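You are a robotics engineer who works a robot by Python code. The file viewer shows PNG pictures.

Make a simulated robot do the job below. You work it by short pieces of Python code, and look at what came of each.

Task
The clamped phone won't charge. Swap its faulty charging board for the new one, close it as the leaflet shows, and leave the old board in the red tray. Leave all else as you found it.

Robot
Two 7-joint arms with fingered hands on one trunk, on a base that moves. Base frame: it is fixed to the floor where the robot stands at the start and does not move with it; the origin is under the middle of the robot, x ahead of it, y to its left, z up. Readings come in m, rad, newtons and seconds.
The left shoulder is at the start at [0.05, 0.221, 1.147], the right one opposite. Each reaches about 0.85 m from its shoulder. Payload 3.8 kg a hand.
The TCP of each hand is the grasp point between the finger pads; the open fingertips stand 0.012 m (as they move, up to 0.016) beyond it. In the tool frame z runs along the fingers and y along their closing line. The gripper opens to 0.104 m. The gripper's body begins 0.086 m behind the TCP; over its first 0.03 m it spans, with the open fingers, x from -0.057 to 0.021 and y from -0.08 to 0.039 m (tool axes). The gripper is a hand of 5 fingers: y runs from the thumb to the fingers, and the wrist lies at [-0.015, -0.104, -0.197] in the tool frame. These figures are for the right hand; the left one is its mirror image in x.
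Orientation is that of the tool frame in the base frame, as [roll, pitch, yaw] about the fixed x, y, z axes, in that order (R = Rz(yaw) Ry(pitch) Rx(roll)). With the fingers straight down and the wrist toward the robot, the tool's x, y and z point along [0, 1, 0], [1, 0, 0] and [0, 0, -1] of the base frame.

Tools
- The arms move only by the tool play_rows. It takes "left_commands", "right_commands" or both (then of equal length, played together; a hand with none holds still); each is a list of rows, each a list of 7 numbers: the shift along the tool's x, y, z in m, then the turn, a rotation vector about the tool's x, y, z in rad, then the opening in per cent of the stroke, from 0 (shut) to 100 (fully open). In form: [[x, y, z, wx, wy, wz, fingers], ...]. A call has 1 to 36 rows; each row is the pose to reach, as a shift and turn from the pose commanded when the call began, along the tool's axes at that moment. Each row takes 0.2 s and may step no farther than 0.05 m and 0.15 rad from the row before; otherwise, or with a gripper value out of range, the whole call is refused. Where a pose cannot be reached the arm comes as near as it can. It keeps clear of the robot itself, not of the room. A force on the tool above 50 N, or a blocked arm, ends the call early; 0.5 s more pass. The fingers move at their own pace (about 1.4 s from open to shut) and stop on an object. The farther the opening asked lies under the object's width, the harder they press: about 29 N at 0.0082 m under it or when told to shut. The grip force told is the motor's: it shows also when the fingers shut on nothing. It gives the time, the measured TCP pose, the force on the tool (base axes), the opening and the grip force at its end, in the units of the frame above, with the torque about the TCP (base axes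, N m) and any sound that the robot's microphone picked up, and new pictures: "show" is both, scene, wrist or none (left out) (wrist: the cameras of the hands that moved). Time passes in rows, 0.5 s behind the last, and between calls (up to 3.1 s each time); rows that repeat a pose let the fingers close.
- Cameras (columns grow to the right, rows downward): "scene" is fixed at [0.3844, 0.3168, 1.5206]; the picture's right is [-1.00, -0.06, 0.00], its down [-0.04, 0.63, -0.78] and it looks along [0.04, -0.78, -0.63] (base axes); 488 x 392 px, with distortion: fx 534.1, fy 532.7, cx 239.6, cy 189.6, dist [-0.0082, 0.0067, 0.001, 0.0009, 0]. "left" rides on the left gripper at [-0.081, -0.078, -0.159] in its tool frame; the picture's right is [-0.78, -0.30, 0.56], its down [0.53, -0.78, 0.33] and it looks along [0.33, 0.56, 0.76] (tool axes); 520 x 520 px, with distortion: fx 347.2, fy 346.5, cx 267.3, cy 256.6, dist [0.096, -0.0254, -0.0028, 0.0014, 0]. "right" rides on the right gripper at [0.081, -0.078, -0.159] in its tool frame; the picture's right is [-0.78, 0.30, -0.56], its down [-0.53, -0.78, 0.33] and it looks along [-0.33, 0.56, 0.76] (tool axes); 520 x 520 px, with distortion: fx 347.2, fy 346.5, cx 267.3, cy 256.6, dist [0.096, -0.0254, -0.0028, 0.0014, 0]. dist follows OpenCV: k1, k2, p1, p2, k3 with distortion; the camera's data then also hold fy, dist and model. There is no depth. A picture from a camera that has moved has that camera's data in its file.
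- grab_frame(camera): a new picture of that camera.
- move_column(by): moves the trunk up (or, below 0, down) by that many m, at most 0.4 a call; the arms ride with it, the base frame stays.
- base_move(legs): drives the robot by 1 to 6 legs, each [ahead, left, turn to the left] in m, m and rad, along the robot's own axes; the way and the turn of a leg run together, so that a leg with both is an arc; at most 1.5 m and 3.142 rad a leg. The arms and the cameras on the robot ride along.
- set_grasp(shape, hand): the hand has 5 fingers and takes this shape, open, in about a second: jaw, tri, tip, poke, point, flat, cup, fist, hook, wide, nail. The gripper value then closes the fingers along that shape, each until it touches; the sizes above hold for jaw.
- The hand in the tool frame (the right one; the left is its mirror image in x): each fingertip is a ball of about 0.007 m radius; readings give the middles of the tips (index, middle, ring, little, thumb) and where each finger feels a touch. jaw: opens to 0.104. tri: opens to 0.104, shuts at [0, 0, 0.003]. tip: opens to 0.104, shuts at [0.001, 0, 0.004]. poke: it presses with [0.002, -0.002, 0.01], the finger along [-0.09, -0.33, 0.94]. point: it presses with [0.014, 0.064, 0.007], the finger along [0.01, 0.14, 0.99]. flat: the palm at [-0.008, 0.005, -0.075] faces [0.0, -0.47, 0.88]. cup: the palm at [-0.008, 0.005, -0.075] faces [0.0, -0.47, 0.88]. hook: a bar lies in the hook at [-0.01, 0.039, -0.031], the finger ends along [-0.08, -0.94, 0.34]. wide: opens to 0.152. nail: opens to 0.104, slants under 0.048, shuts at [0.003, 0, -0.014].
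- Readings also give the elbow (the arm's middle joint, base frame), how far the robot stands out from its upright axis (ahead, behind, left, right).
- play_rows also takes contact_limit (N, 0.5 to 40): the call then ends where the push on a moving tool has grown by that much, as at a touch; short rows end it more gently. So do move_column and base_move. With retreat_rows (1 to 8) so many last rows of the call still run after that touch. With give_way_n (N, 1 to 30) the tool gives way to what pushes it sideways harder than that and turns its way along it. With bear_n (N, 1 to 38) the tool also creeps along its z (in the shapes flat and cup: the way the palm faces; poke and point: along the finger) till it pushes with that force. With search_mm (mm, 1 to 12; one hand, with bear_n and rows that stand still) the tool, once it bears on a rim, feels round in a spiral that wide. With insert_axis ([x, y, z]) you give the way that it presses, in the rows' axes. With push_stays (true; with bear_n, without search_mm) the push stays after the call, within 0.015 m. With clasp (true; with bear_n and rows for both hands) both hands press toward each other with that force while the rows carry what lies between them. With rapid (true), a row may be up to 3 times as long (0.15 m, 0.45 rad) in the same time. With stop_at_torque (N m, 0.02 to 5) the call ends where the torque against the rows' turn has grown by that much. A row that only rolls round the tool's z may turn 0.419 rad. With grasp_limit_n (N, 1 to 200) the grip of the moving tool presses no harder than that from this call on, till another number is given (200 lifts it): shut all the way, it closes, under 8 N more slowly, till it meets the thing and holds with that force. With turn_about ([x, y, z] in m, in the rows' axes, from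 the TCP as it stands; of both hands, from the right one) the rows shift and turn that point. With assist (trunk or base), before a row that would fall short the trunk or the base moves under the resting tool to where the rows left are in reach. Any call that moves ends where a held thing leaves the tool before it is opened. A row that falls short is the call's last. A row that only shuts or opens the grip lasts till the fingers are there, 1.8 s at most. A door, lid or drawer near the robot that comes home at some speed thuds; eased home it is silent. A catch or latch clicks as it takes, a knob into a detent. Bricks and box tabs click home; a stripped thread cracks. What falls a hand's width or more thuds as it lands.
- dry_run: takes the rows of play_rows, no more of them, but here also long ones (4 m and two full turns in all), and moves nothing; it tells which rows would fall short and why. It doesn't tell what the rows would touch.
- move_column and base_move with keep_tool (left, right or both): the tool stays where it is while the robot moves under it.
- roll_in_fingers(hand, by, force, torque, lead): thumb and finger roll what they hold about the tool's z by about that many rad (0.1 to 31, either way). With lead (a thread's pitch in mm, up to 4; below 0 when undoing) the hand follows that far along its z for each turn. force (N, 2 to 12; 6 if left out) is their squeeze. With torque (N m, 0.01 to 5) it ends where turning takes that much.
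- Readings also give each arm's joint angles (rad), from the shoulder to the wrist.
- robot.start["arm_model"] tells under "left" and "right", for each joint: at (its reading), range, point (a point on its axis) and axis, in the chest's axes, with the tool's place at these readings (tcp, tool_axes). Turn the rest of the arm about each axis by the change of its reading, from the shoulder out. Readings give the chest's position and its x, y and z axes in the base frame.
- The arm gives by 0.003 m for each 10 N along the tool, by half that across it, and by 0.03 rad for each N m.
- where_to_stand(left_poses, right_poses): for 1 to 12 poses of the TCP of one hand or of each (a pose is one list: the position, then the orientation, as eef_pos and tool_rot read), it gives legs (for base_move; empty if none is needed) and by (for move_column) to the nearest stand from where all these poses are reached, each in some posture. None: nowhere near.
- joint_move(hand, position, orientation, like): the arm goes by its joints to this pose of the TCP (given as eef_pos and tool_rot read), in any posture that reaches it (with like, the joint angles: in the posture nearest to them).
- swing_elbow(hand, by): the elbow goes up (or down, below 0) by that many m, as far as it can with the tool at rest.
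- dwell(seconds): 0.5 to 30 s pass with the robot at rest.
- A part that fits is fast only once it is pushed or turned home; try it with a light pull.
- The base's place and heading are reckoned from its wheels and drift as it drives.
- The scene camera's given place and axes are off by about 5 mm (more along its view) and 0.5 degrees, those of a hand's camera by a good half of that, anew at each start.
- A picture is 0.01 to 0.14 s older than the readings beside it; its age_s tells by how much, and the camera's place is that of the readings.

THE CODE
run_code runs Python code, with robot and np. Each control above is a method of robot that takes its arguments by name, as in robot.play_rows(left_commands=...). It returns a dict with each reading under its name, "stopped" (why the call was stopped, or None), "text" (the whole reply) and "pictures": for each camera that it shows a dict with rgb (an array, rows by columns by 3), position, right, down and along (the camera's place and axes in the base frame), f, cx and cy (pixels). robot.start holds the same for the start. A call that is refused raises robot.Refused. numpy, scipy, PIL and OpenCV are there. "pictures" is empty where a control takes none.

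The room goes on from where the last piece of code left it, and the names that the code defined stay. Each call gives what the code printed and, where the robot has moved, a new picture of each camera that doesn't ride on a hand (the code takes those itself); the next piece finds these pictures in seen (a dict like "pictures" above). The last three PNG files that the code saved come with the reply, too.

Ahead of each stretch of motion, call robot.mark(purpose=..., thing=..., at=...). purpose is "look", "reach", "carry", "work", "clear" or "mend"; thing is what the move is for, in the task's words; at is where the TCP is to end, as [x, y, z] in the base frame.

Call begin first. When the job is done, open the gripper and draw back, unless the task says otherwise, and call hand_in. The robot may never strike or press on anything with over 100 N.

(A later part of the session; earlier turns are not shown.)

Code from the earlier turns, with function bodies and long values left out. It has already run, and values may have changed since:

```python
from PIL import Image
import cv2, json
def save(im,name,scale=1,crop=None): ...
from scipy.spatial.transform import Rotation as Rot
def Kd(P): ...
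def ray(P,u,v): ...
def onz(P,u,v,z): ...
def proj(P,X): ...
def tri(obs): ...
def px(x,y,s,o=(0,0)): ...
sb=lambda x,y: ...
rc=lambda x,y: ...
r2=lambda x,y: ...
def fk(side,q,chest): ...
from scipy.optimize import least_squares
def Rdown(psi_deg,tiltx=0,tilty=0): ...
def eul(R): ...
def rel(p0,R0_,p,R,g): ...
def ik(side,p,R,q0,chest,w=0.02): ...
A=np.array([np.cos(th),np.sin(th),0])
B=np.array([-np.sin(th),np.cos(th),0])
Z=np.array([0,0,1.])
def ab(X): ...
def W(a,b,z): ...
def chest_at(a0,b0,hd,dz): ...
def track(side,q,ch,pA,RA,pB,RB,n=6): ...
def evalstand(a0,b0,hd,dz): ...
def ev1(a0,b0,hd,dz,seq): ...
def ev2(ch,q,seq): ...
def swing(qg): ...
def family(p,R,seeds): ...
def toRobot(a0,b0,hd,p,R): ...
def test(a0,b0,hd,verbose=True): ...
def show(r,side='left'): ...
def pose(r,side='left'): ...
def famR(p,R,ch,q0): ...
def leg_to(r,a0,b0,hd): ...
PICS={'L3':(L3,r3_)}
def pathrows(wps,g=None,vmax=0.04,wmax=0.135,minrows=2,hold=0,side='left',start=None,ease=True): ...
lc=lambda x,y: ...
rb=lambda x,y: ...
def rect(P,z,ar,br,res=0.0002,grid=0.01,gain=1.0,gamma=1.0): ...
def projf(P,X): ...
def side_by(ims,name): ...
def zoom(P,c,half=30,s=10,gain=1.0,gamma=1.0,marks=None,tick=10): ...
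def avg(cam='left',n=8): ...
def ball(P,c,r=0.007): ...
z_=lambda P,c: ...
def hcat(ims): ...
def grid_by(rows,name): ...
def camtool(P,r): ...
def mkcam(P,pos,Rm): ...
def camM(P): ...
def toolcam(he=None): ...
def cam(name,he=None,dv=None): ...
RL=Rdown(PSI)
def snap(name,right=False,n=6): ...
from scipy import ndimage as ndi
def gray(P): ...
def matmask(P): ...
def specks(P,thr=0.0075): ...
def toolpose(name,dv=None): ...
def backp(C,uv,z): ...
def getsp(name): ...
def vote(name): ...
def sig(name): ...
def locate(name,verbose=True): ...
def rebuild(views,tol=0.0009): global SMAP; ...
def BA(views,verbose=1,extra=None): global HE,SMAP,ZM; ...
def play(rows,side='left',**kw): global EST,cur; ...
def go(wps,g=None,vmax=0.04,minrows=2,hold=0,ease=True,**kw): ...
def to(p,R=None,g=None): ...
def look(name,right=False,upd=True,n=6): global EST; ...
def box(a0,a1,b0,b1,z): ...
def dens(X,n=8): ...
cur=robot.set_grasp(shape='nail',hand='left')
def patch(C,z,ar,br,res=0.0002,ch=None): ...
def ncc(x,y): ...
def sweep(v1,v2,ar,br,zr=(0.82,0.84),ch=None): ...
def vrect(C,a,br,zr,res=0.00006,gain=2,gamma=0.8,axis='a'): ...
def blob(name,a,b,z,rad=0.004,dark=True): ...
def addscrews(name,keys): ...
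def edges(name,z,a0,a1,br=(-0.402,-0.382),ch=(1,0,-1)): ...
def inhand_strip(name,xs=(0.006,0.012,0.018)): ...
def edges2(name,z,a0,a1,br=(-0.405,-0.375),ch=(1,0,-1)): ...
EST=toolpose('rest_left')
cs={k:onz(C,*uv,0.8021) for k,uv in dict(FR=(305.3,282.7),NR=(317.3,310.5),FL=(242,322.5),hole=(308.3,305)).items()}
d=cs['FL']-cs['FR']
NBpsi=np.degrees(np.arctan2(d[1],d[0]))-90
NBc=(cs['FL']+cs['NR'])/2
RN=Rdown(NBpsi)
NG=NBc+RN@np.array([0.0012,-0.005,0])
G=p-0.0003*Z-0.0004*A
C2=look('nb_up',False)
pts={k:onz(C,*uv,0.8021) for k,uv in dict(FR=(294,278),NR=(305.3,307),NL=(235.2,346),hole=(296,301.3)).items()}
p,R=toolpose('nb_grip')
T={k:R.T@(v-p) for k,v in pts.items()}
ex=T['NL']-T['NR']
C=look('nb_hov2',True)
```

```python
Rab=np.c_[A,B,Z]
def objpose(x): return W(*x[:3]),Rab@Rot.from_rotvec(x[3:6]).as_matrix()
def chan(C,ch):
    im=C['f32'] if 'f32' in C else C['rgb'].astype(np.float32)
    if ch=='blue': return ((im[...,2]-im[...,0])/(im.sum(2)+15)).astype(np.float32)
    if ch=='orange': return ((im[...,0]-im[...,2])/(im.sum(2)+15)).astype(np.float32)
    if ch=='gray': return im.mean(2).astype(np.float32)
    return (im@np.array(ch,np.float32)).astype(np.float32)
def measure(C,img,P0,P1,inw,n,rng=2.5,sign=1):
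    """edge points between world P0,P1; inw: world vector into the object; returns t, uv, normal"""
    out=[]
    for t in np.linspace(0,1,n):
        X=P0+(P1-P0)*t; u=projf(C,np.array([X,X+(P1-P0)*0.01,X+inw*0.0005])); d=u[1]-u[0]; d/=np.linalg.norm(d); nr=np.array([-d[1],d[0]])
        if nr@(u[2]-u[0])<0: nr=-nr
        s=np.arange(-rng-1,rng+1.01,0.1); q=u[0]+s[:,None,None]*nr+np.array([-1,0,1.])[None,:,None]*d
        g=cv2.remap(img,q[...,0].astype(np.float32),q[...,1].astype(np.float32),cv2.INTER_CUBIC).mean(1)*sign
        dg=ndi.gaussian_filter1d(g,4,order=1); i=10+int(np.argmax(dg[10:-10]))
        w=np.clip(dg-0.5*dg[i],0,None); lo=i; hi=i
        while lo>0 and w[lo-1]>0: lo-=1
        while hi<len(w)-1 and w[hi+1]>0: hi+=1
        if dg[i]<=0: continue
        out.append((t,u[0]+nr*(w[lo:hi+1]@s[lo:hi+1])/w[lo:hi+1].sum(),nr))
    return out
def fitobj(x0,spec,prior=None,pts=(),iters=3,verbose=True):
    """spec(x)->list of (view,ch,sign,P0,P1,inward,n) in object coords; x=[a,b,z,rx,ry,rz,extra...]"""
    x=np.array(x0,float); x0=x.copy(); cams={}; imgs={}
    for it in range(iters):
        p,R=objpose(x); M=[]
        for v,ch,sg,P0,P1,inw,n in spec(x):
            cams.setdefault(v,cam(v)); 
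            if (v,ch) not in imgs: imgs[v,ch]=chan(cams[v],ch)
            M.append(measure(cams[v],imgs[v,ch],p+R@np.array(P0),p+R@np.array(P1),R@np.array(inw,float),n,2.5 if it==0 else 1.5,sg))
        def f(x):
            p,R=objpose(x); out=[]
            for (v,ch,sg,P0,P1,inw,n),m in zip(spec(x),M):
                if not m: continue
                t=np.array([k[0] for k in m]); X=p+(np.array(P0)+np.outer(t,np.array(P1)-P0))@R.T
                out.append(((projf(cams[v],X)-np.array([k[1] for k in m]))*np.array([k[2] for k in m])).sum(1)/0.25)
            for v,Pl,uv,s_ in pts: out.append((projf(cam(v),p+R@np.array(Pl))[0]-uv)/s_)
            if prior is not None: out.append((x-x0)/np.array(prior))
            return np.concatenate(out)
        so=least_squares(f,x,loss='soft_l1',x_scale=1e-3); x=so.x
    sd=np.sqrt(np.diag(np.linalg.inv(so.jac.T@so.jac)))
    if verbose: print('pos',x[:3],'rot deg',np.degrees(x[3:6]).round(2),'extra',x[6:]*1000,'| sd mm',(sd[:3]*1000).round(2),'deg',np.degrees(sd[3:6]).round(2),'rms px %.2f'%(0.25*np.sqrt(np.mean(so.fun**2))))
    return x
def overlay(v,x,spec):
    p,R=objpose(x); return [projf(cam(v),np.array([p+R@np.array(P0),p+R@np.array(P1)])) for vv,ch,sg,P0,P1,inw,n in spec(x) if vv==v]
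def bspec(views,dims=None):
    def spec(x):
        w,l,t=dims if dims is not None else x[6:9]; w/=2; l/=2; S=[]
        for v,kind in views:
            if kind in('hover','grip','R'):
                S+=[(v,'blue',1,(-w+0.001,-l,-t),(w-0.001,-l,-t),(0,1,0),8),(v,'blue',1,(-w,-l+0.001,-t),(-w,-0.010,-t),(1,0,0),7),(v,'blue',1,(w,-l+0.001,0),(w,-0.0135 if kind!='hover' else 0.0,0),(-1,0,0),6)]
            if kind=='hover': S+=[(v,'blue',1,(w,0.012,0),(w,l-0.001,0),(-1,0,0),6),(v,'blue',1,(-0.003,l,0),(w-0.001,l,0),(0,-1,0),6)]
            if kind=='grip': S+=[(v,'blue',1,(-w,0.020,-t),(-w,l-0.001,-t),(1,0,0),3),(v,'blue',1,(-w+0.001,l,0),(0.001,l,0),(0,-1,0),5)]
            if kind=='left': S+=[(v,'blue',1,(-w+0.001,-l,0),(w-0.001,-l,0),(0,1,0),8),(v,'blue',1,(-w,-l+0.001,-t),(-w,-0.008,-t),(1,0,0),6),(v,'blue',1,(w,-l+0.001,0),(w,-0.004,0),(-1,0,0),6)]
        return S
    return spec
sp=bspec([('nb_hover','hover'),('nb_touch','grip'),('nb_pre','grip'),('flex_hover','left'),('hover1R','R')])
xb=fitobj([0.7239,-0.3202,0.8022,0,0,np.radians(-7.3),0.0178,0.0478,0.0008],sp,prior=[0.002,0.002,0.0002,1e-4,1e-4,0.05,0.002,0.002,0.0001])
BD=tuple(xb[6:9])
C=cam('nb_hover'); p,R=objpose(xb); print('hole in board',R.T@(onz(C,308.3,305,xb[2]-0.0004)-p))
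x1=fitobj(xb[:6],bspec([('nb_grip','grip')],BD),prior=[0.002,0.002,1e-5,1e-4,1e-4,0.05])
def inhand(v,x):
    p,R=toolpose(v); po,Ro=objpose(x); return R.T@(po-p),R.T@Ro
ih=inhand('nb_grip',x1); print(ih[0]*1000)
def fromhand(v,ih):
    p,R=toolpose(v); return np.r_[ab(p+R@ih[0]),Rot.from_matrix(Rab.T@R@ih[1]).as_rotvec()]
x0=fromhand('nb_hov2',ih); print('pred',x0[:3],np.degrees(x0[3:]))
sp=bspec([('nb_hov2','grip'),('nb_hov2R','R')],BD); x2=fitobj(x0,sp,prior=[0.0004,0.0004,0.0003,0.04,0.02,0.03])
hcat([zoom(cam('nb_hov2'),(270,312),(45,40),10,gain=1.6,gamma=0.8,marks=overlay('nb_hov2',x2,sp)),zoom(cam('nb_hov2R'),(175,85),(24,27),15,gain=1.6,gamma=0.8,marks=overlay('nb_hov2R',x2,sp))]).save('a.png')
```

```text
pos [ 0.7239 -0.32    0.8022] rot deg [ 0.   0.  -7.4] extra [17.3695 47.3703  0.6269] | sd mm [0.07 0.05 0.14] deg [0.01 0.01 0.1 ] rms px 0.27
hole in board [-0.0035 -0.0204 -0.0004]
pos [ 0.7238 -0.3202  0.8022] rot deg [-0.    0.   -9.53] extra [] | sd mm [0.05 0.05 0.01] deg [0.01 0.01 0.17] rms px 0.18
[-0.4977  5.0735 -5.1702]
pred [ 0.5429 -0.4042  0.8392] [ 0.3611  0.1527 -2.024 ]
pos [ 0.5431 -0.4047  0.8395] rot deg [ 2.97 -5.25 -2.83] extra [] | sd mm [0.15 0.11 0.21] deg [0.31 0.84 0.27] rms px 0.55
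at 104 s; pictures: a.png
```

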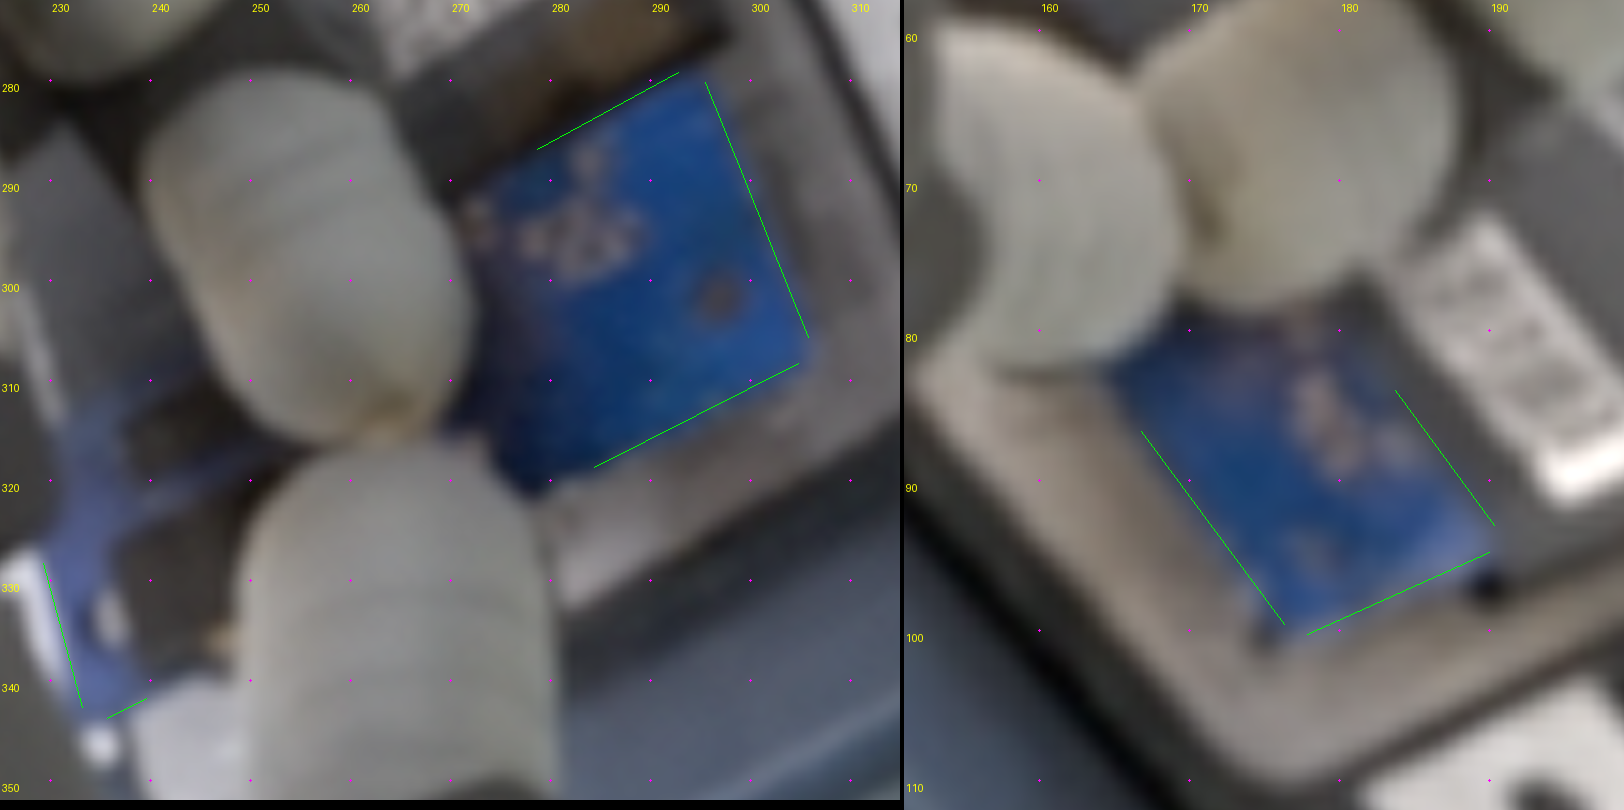

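```python
_chan=chan
def chan(C,ch):
    if ch=='blue': return _chan(C,(-1,0,1))
    if ch=='orange': return _chan(C,(1,0,-1))
    return _chan(C,ch)
sp=bspec([('nb_hover','hover'),('nb_touch','grip'),('nb_pre','grip'),('flex_hover','left'),('hover1R','R')])
xb=fitobj([0.7239,-0.3202,0.8022,0,0,np.radians(-7.3),0.0178,0.0478,0.0008],sp,prior=[0.002,0.002,0.0002,1e-4,1e-4,0.05,0.002,0.002,0.0001])
BD=tuple(xb[6:9])
def holeuv(v,guess,ch='blue',rad=4):
    g=chan(cam(v),ch); c=np.array(guess,float)
    for _ in range(4):
        xs,ys=np.meshgrid(np.arange(-rad,rad+.01,.2),np.arange(-rad,rad+.01,.2)); m=np.hypot(xs,ys)<=rad
        q=cv2.remap(g,(xs+c[0]).astype(np.float32),(ys+c[1]).astype(np.float32),cv2.INTER_CUBIC); hi=np.percentile(q[m],85); lo=q[m].min()
        w=np.clip((hi-(hi-lo)*0.35-q),0,None)*m; c=c+[(w*xs).sum()/w.sum(),(w*ys).sum()/w.sum()]
    return c
p,R=objpose(xb); HR=np.mean([R.T@(onz(cam(v),*holeuv(v,g_),xb[2]-0.0004)-p) for v,g_ in (('nb_hover',(308.3,305)),('nb_touch',(295,301.5)))],0); print('hole',HR)
x1=fitobj(xb[:6],bspec([('nb_grip','grip')],BD),prior=[0.002,0.002,1e-5,1e-4,1e-4,0.05],pts=[('nb_grip',HR,holeuv('nb_grip',(296,301.3)),0.15)])
ih=inhand('nb_grip',x1); print(ih[0]*1000)
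x0=fromhand('nb_hov2',ih); print('pred',x0[:3],np.degrees(x0[3:]))
sp=bspec([('nb_hov2','grip'),('nb_hov2R','R')],BD); x2=fitobj(x0,sp,prior=[0.0004,0.0004,0.0003,0.04,0.01,0.03],pts=[('nb_hov2',HR,holeuv('nb_hov2',(296.8,302)),0.15),('nb_hov2R',HR,holeuv('nb_hov2R',(178.3,94.8),rad=3),0.2)])
p,R=objpose(x2); HL=HR*[1,-1,1]; print('holes',ab(p+R@HL),ab(p+R@HR))
hcat([zoom(cam('nb_hov2'),(270,312),(45,40),10,gain=1.6,gamma=0.8,marks=overlay('nb_hov2',x2,sp)+list(projf(cam('nb_hov2'),np.array([p+R@HL,p+R@HR])))),zoom(cam('nb_hov2R'),(175,85),(24,27),15,gain=1.6,gamma=0.8,marks=overlay('nb_hov2R',x2,sp))]).save('a.png')
grid_by([[rect(cam(k),0.8287,(0.532,0.548),(b_-0.008,b_+0.008),0.00005,gain=1.5,gamma=0.8,grid=0.002) for k in ('flex_hover','ob_hover','port_hover','tray_preR')] for b_ in (-0.3825,-0.423)],'b.png')
```

```text
pos [ 0.7239 -0.3201  0.8026] rot deg [ 0.    0.   -7.38] extra [17.475  47.631   0.6022] | sd mm [0.09 0.07 0.2 ] deg [0.01 0.01 0.1 ] rms px 0.31
hole [-0.0034 -0.0205 -0.0004]
pos [ 0.7237 -0.3202  0.8026] rot deg [ 0.    0.   -9.46] extra [] | sd mm [0.05 0.04 0.01] deg [0.01 0.01 0.17] rms px 0.21
[-0.5247  5.0242 -5.5086]
pred [ 0.5429 -0.4042  0.8395] [ 0.3614  0.1525 -1.9538]
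pos [ 0.5429 -0.4045  0.8396] rot deg [ 4.03 -3.48 -2.54] extra [] | sd mm [0.11 0.09 0.17] deg [0.35 0.66 0.23] rms px 0.36
holes [ 0.5404 -0.384   0.8404] [ 0.5387 -0.4247  0.8375]
at 104 s; pictures: a.png, b.png
```

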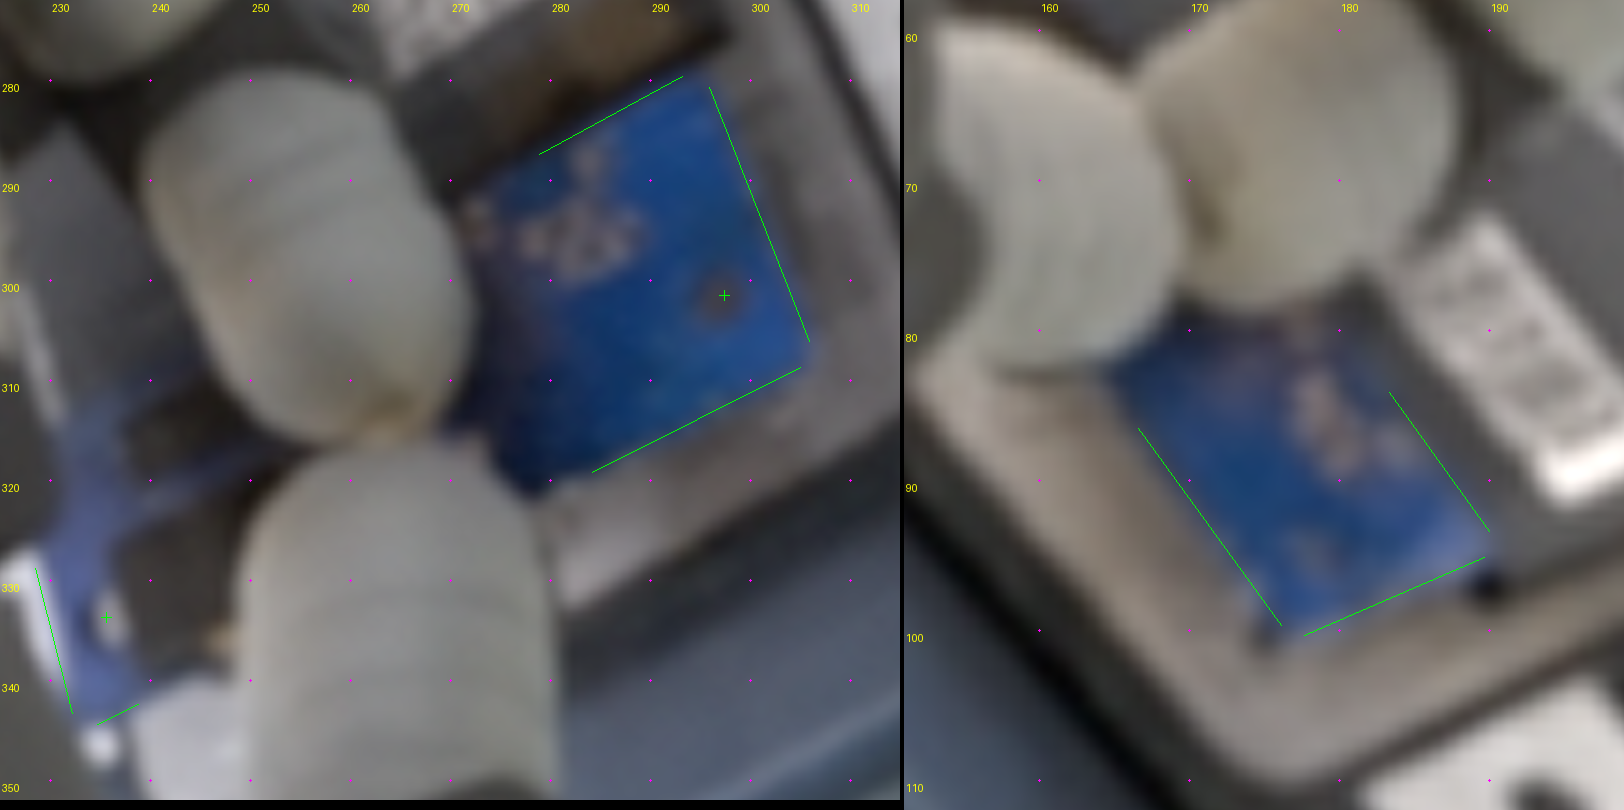

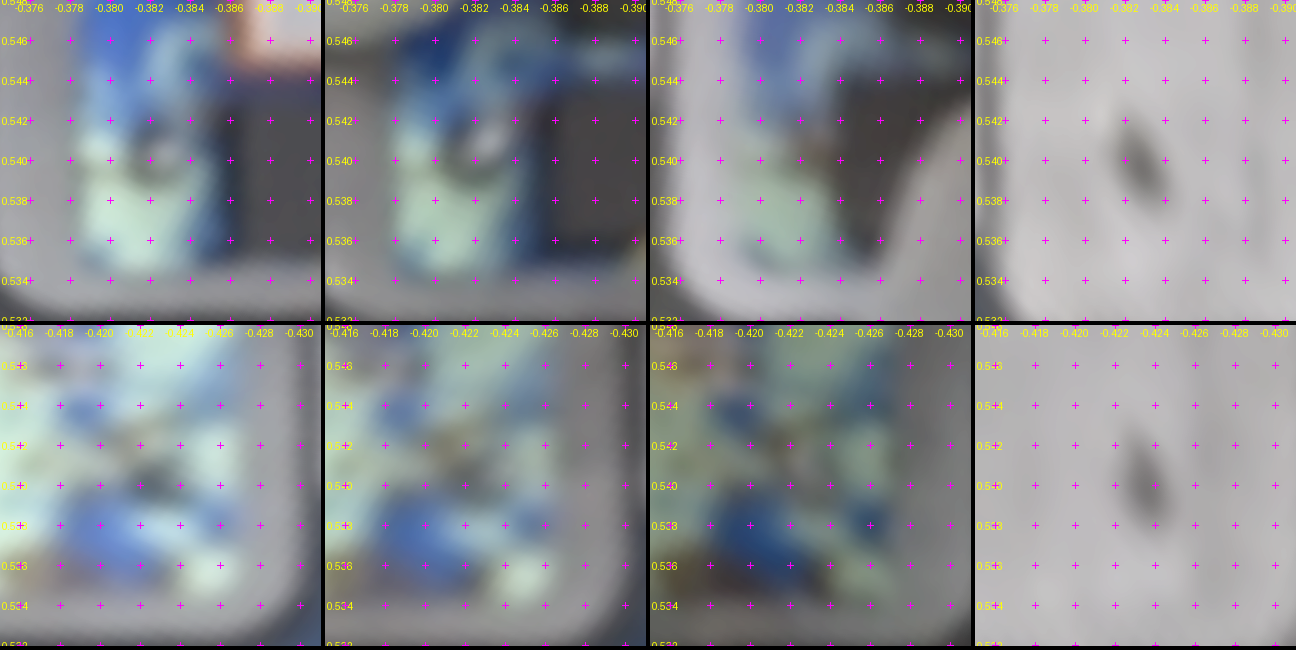

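```python
print(list(PICS.keys()))
print(x2, ih, BD, HR)
C=cam('nb_hov2')
Image.fromarray(np.asarray(C['rgb']).astype(np.uint8)).resize((1040,1040),Image.BICUBIC).save('a.png')
```

```text
['L3', 'hover1', 'hover1R', 'cov_pre', 'cov_preR', 'cov_grip', 'cov_gripR', 'cov_up', 'cov_upR', 'cov_park_pre', 'cov_park_preR', 'cov_park', 'cov_parkR', 'cov_left', 'cov_leftR', 'spk_hover', 'spk_hoverR', 'spk_pre', 'spk_preR', 'spk_touch', 'spk_touchR', 'spk_grip', 'spk_gripR', 'spk_up', 'spk_upR', 'spk_park_pre', 'spk_park_preR', 'spk_park', 'spk_parkR', 'spk_left', 'spk_leftR', 'flex_hover', 'flex_hoverR', 'flex_pre', 'flex_preR', 'flex_touch', 'flex_touchR', 'flex_grip', 'flex_gripR', 'flex_up', 'flex_upR', 'plug_pre', 'plug_preR', 'plug_low', 'plug_lowR', 'plug_grip', 'plug_gripR', 'plug_up', 'plug_upR', 'plug_up2', 'plug_up2R', 'rest_pre', 'rest_preR', 'rest_on', 'rest_on2', 'rest_on3', 'rest_left', 'rest_leftR', 'L1', 'ob_hover', 'ob_hoverR', 'ob_pre', 'ob_preR', 'ob_touch', 'ob_touchR', 'ob_grip', 'ob_gripR', 'ob_up', 'ob_upR', 'ob_rel', 'ob_relR', 'port_hover', 'port_hoverR', 'port_touch', 'port_touchR', 'port_touch2', 'port_touch2R', 'port_grip', 'port_gripR', 'port_up', 'port_upR', 'tray_pre', 'tray_preR', 'tray_left', 'tray_leftR', 'nb_hover', 'nb_pre', 'nb_touch', 'nb_grip', 'nb_up', 'nb_hov2', 'nb_hov2R']
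[ 0.5429 -0.4045  0.8396  0.0703 -0.0607 -0.0444] (array([-0.0005,  0.005 , -0.0055]), array([[-0.0334,  0.9994, -0.0036],
       [ 0.9994,  0.0334,  0.0017],
       [ 0.0019, -0.0036, -1.    ]])) (np.float64(0.01747495236978316), np.float64(0.04763100702740601), np.float64(0.0006022037814399282)) [-0.0034 -0.0205 -0.0004]
at 104 s; pictures: a.png
```

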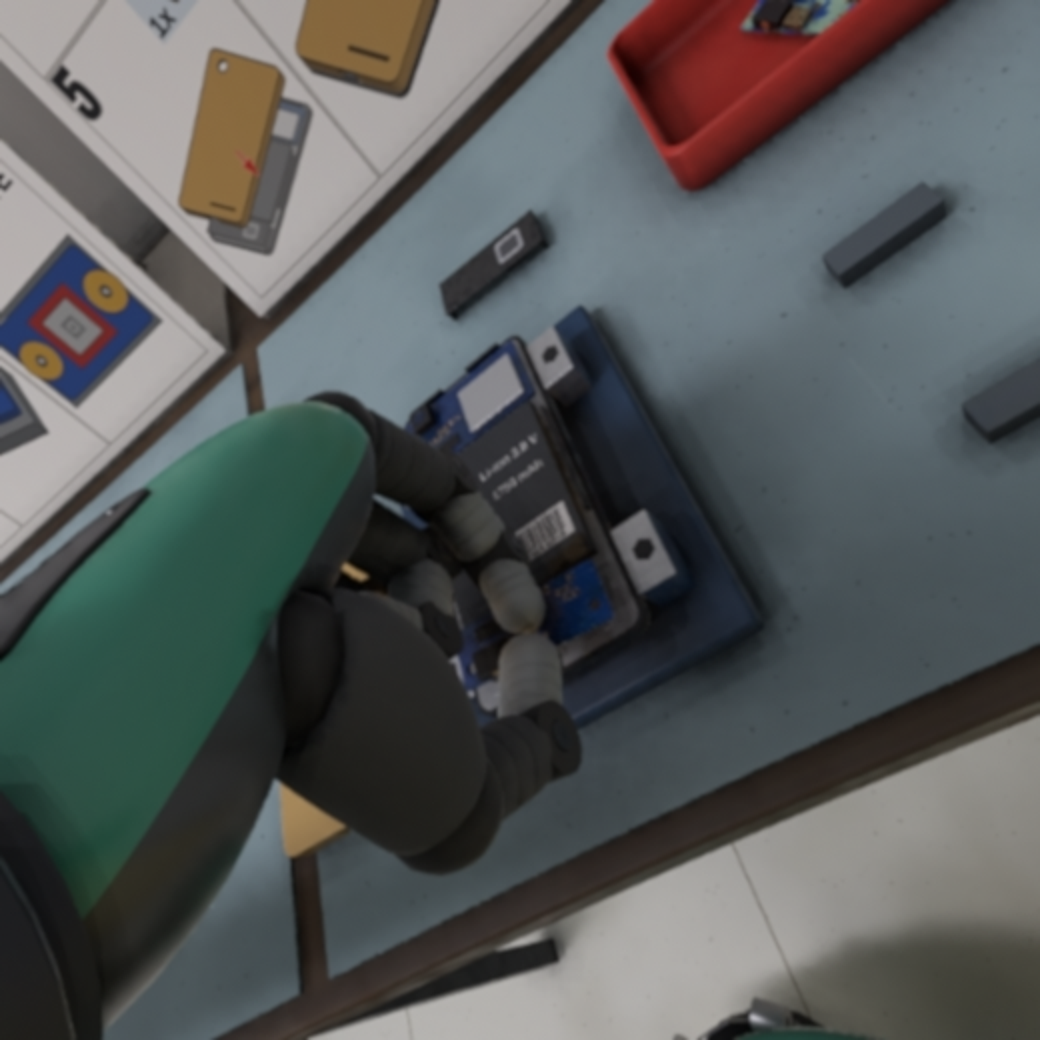

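```python
C=cam('nb_hov2'); CRr=cam('nb_hov2R')
pins=[W(0.5401,-0.3823,0.830),W(0.5401,-0.4232,0.830)]
p,R=objpose(x2)
w,l,t=np.array(BD)/[2,2,1]
corn=np.array([[-w,-l,0],[w,-l,0],[w,l,0],[-w,l,0],[-w,-l,0]])
def mk(C): return [projf(C,p+corn@R.T)]+[projf(C,q)[0] for q in pins]
uv=projf(C,p)[0]; uv2=projf(CRr,p)[0]
print(uv,uv2)
hcat([zoom(C,uv,(60,50),8,1.5,0.8,mk(C))]).save('a.png')
hcat([zoom(CRr,uv2,(45,40),11,1.5,0.8,mk(CRr))]).save('b.png')
hcat([zoom(CRr,uv2,(45,40),11,1.5,0.8)]).save('c.png')
```

```text
[263.3735 312.3302] [166.5019  72.996 ]
at 104 s; pictures: a.png, b.png, c.png
```

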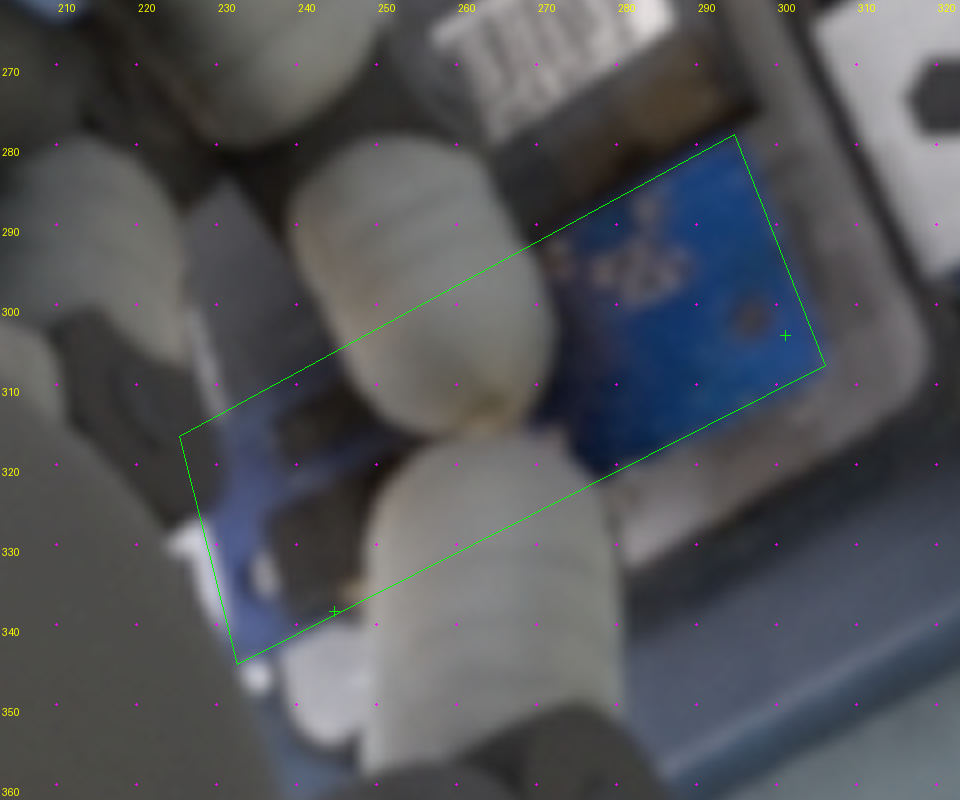

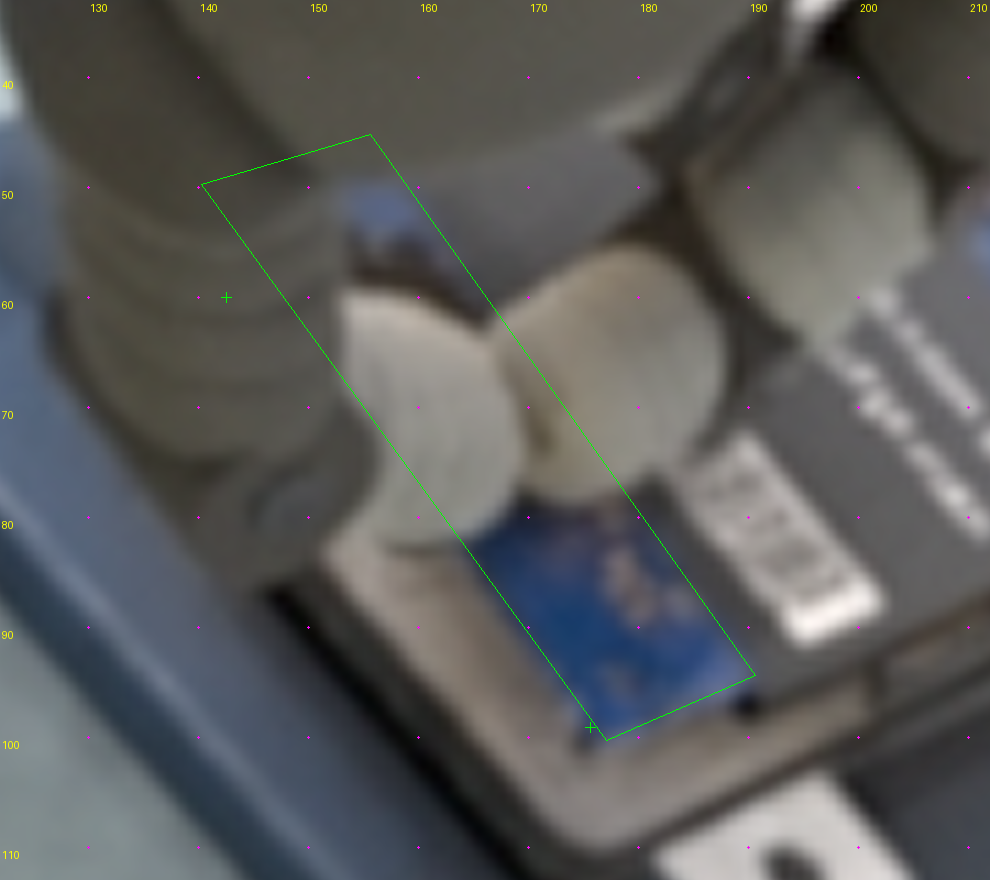

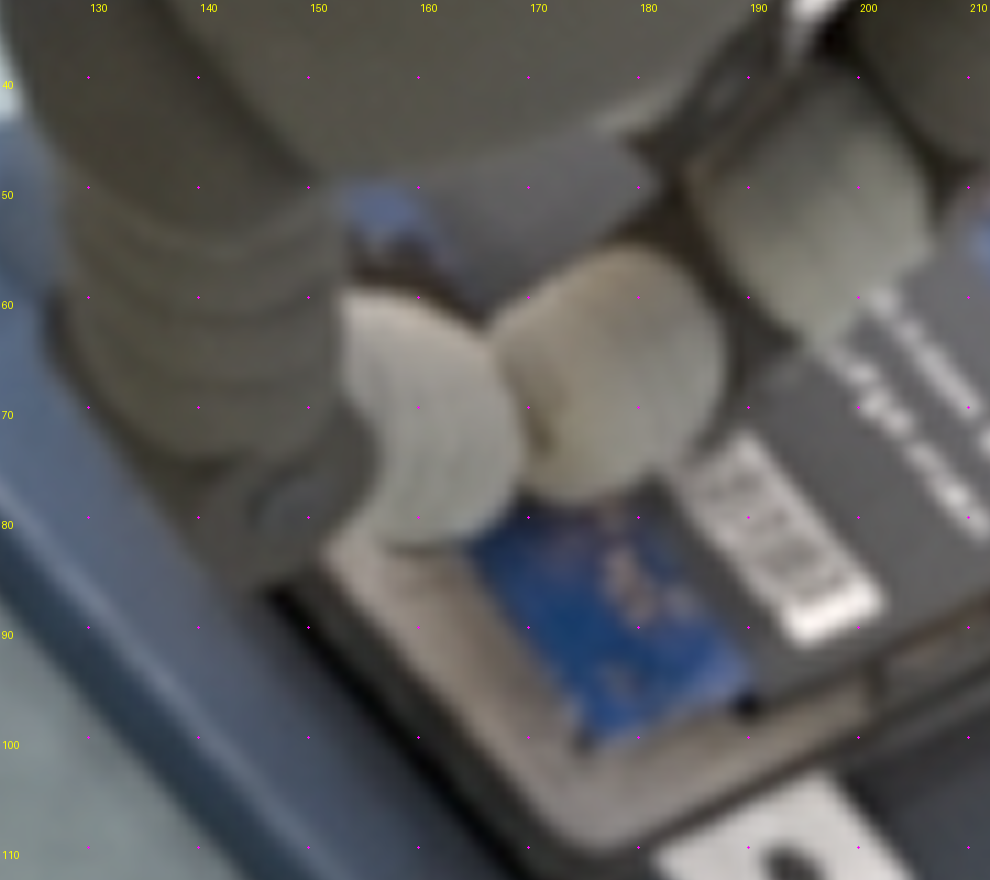

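```python
ih2=inhand('nb_hov2',x2)
pinL=np.array([0.5401,-0.3823]); pinR=np.array([0.5401,-0.4232])
HL=HR*[1,-1,1]
def holes(pt,Rt,ih_):
    po=pt+Rt@ih_[0]; Ro=Rt@ih_[1]
    return ab(po+Ro@HL),ab(po+Ro@HR)
print(holes(*EST,ih2))
Rn=Rot.from_rotvec(np.radians(2.1)*Z).as_matrix()@Rot.from_rotvec(np.radians(-2.5)*A).as_matrix()@EST[1]
hl,hr=holes(EST[0],Rn,ih2); print(hl,hr)
d=np.r_[(pinL+pinR)/2,0.8335]-(hl+hr)/2
pn=EST[0]+W(*d); print(ab(pn),holes(pn,Rn,ih2))
rows=pathrows([(pn,Rn)],None,vmax=0.004,minrows=3,start=EST)
print(len(rows)); print(robot.dry_run(left_commands=[list(map(float,r)) for r in rows])['text'])
print([l for l in cur['text'].split('\n') if 'joint' in l])
```

```text
(array([ 0.5404, -0.384 ,  0.8404]), array([ 0.5387, -0.4247,  0.8375]))
[ 0.5397 -0.3836  0.8396] [ 0.5395 -0.4245  0.8384]
[ 0.5384 -0.4023  0.8285] (array([ 0.5402, -0.3823,  0.8341]), array([ 0.54  , -0.4232,  0.8329]))
3
every row is in reach
left fingertips at the last pose, as now bent (base frame): [[0.405, -0.546, 0.842], [0.4, -0.53, 0.888], [0.403, -0.513, 0.894], [0.404, -0.5, 0.898], [0.39, -0.541, 0.844]]
['left_joint angles: [0.853, 0.295, -1.143, 1.981, 0.124, -1.984, 1.508]', 'right_joint angles: [0.112, 0.529, 0.23, 2.454, -2.143, 1.754, 2.911]', "left joints allow a turn about the tool's z of: [4.712, 0.0]"]
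at 104 s; pictures: scene
```

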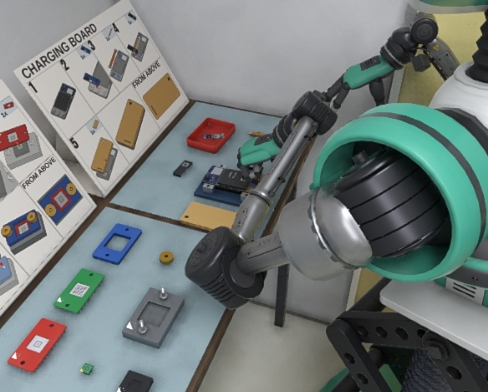

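```python
robot.mark(purpose='carry',thing='new charging board, onto the pins in the phone',at=list(map(float,W(0.5384,-0.4023,0.8235))))
r=play(rows,contact_limit=4)
C=look('nb_hov3',right=True)
x3=fromhand('nb_hov3',ih2); print(x3)
def boardfit(v,x0,prior=(0.002,0.002,0.002,0.06,0.04,0.05),kinds=('grip','R')):
    spec=bspec([(v,kinds[0]),(v+'R',kinds[1])],BD)
    p,R=objpose(x0); pts=[]
    for vv in (v,v+'R'):
        g=projf(cam(vv),p+R@HR)[0]; h=holeuv(vv,g,rad=3 if vv==v else 2.5); pts.append((vv,HR,h,0.3 if vv==v else 0.5)); print(vv,g,h)
    x=fitobj(x0,spec,prior,pts); p,R=objpose(x); print('holes',ab(p+R@HL),ab(p+R@HR))
    return x
x3=boardfit('nb_hov3',x3)
def showb(v,x,fn='a.png'):
    p,R=objpose(x); ims=[]
    for vv,h,s in ((v,(55,45),8),(v+'R',(32,32),11)):
        C=cam(vv); ims.append(zoom(C,projf(C,p)[0],h,s,1.5,0.8,[projf(C,p+corn@R.T)]+[projf(C,q)[0] for q in pins]))
    hcat(ims).save(fn)
showb('nb_hov3',x3)
```

```text
t 105.1 stopped None | ab [ 0.5382 -0.4017  0.8281] psi -14.82 z-axis [ 0.003 -0.039 -0.999] | F [-0.3, 0.2, 0.2] M [-0.02, -0.05, 0.0] | w 0.0002 gf 6.6
nb_hov3 n 67 of 110 rms 0.16 TCP [ 0.5388 -0.4018  0.8291] psi -14.84 zax [ 0.0035 -0.0387] dv [ 0.0004 -0.0005  0.0011  0.0004 -0.0002 -0.0004] sd [0.     0.     0.0001]
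   true-EST [0.3584 0.5793 0.6013] mm [ 0.08 -0.19 -0.09] deg
[ 0.5438 -0.4022  0.8347  0.03   -0.064  -0.0081]
nb_hov3 [297.4647 301.5567] [296.8953 301.7494]
nb_hov3R [176.4768  95.9153] [176.3499  95.2869]
pos [ 0.5439 -0.4022  0.8346] rot deg [ 2.32 -4.21 -0.43] extra [] | sd mm [0.12 0.09 0.2 ] deg [0.37 0.58 0.23] rms px 0.27
holes [ 0.5406 -0.3817  0.8347] [ 0.5404 -0.4226  0.8331]
at 105 s; pictures: scene, a.png
```

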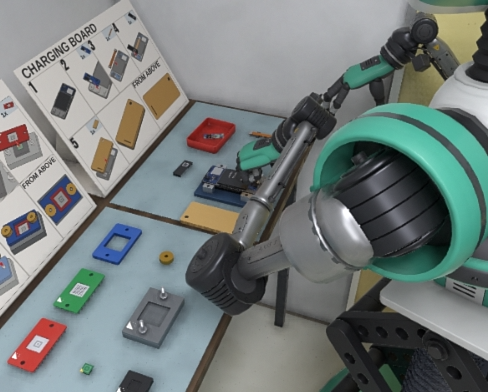

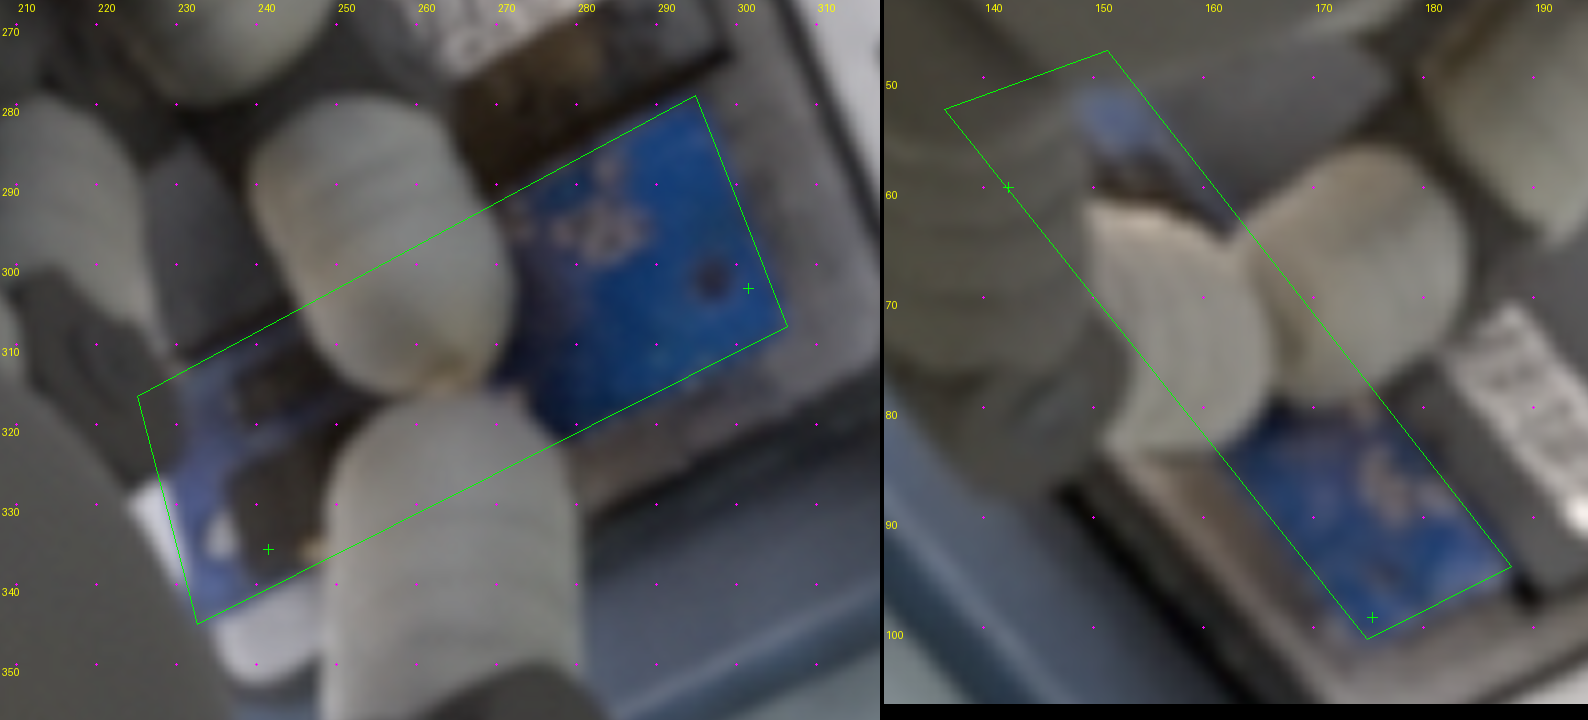

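```python
p0=EST[0].copy()
p1=p0+W(-0.0004,-0.0006,-0.002); p2=p0+W(-0.0004,-0.0006,-0.0048)
r=play([to(p1),to((p1+p2)/2),to(p2),to(p2)],contact_limit=2.5)
C=look('nb_low',right=True)
ih3=inhand('nb_hov3',x3)
x4=fromhand('nb_low',ih3); print(x4)
x4=boardfit('nb_low',x4)
showb('nb_low',x4)
```

```text
t 106.1 stopped None | ab [ 0.5383 -0.4033  0.8235] psi -14.94 z-axis [ 0.004 -0.035 -0.999] | F [0.1, 0.8, 0.3] M [0.0, 0.04, 0.01] | w 0.0002 gf 6.0
nb_low n 65 of 105 rms 0.14 TCP [ 0.5384 -0.4022  0.8236] psi -14.88 zax [ 0.0028 -0.0372] dv [-0.0004  0.0004  0.0004  0.0001  0.0016  0.0003] sd [0.     0.     0.0001]
   true-EST [ 0.0003  0.1908 -0.7413] mm [ 0.09  0.01 -0.05] deg
[ 0.5435 -0.4026  0.829   0.0419 -0.0728 -0.0083]
nb_low [297.686  301.6745] [296.1683 300.8138]
nb_lowR [174.2607 100.769 ] [174.6304  99.1591]
pos [ 0.5435 -0.4025  0.8291] rot deg [ 0.48 -2.24 -0.33] extra [] | sd mm [0.12 0.1  0.21] deg [0.28 0.56 0.22] rms px 0.28
holes [ 0.5402 -0.382   0.8287] [ 0.54   -0.4229  0.8284]
at 106 s; pictures: scene, a.png
```

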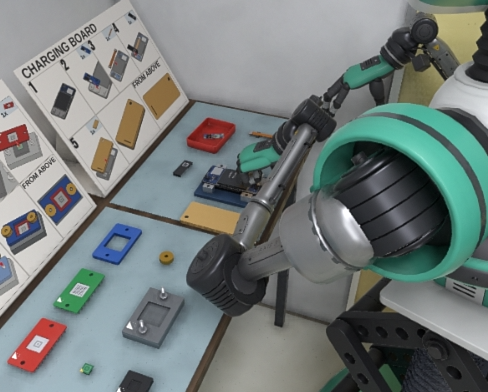

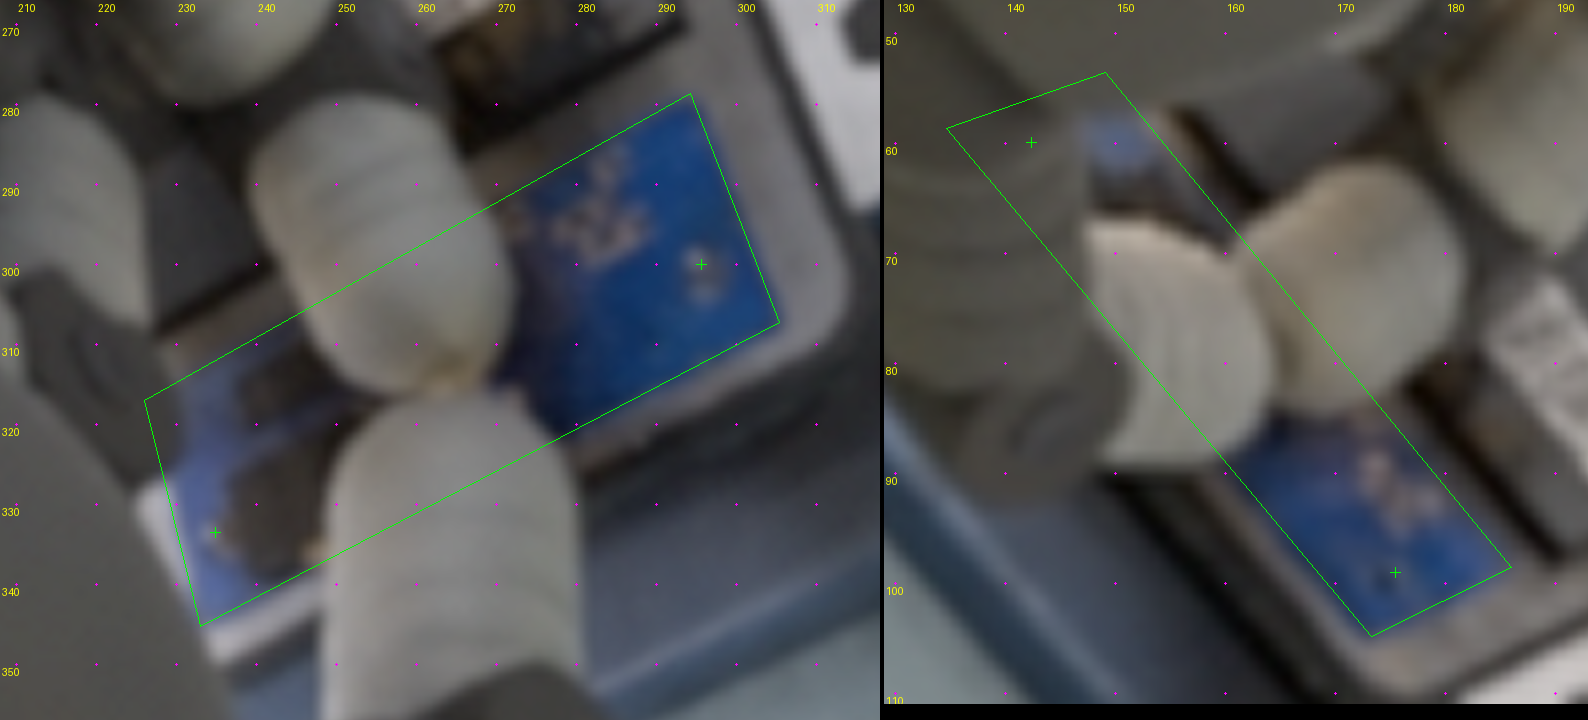

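```python
p0=EST[0].copy()
pz=p0-0.0004*Z
r=play([to(pz),to(pz)],contact_limit=3)
robot.mark(purpose='clear',thing='new charging board',at=list(map(float,W(0.5384,-0.415,0.855))))
p0=EST[0].copy()
r=play([to(p0,g=5),to(p0+0.002*Z,g=6),to(p0+0.007*Z,g=8),to(p0+0.018*Z+W(0,-0.002,0),g=12),to(p0+0.028*Z+W(0,-0.006,0),g=14)])
C=look('nb_left',right=True)
x5=fitobj(x4,bspec([('nb_left','left'),('nb_leftR','R')],BD),(0.002,0.002,0.002,0.06,0.04,0.05))
showb('nb_left',x5)
```

```text
t 106.7 stopped None | ab [ 0.5382 -0.4036  0.8237] psi -14.94 z-axis [ 0.003 -0.038 -0.999] | F [0.4, -0.2, 0.6] M [-0.02, 0.02, -0.03] | w 0.0002 gf 6.1
t 108.8 stopped None | ab [ 0.5387 -0.4083  0.8525] psi -14.94 z-axis [ 0.003 -0.038 -0.999] | F [-0.2, -0.7, 0.0] M [-0.03, 0.0, -0.05] | w 0.0134 gf 0.0
nb_left n 56 of 104 rms 0.14 TCP [ 0.5388 -0.408   0.8518] psi -14.89 zax [ 0.0028 -0.0376] dv [ 0.     -0.     -0.      0.0005  0.0008 -0.    ] sd [0.0001 0.0001 0.0001]
   true-EST [0.4648 0.1918 0.5975] mm [-0.02  0.01 -0.01] deg
pos [ 0.5434 -0.4027  0.829 ] rot deg [ 1.45 -2.2  -0.26] extra [] | sd mm [0.22 0.11 0.47] deg [1.46 0.65 0.61] rms px 0.25
at 109 s; pictures: scene, a.png
```

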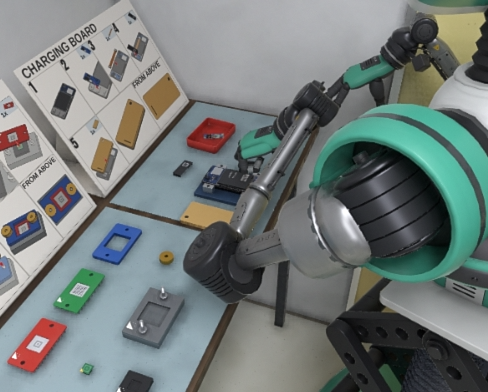

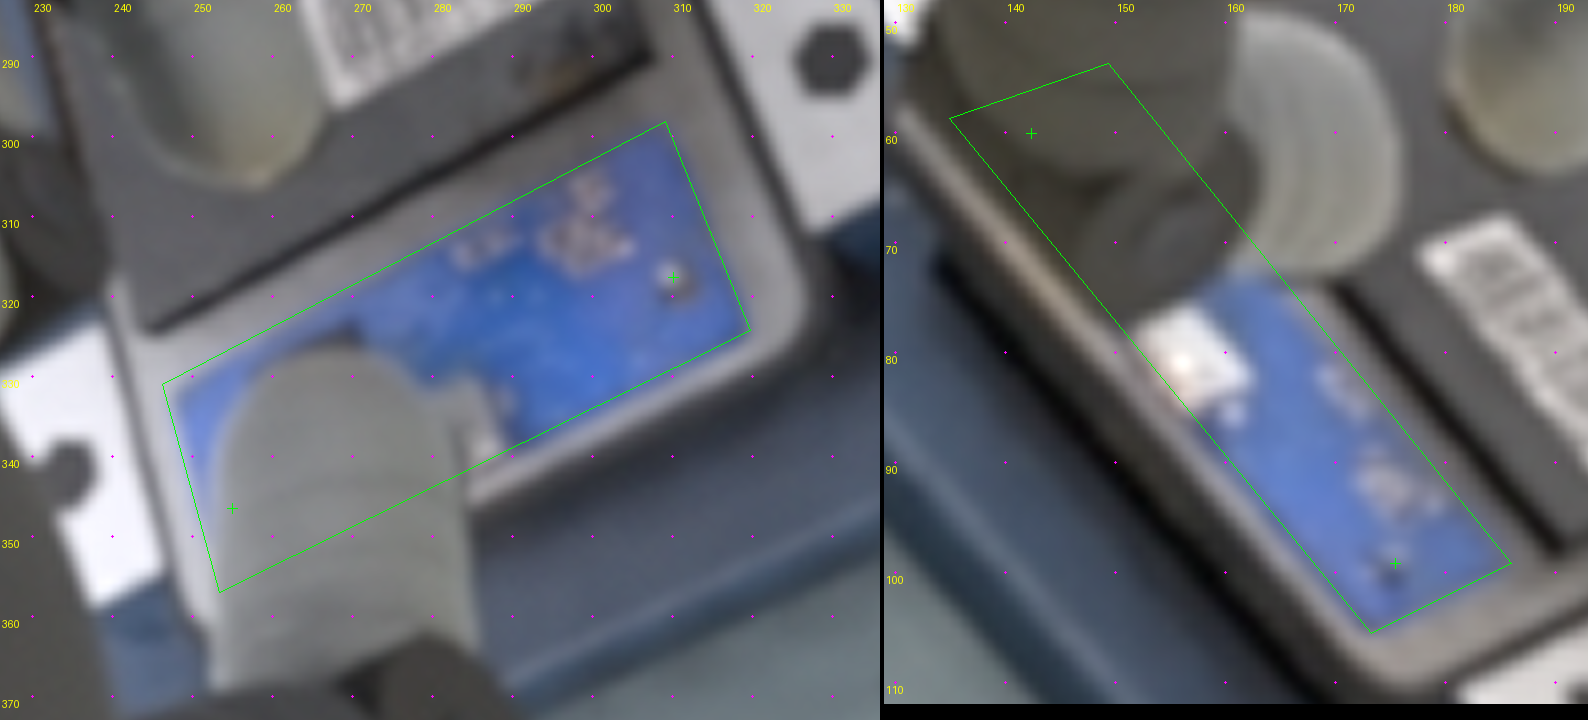

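```python
def full(v,s=2): return Image.fromarray(np.asarray(cam(v)['rgb']).astype(np.uint8)).resize((int(520*s),int(520*s)),Image.BICUBIC)
full('nb_left').save('a.png')
hcat([full('plug_grip',1.5),full('plug_up2',1.5)]).save('b.png')
hcat([full('rest_left',1.5),full('tray_left',1.5)]).save('c.png')
```

```text
at 109 s; pictures: a.png, b.png, c.png
```

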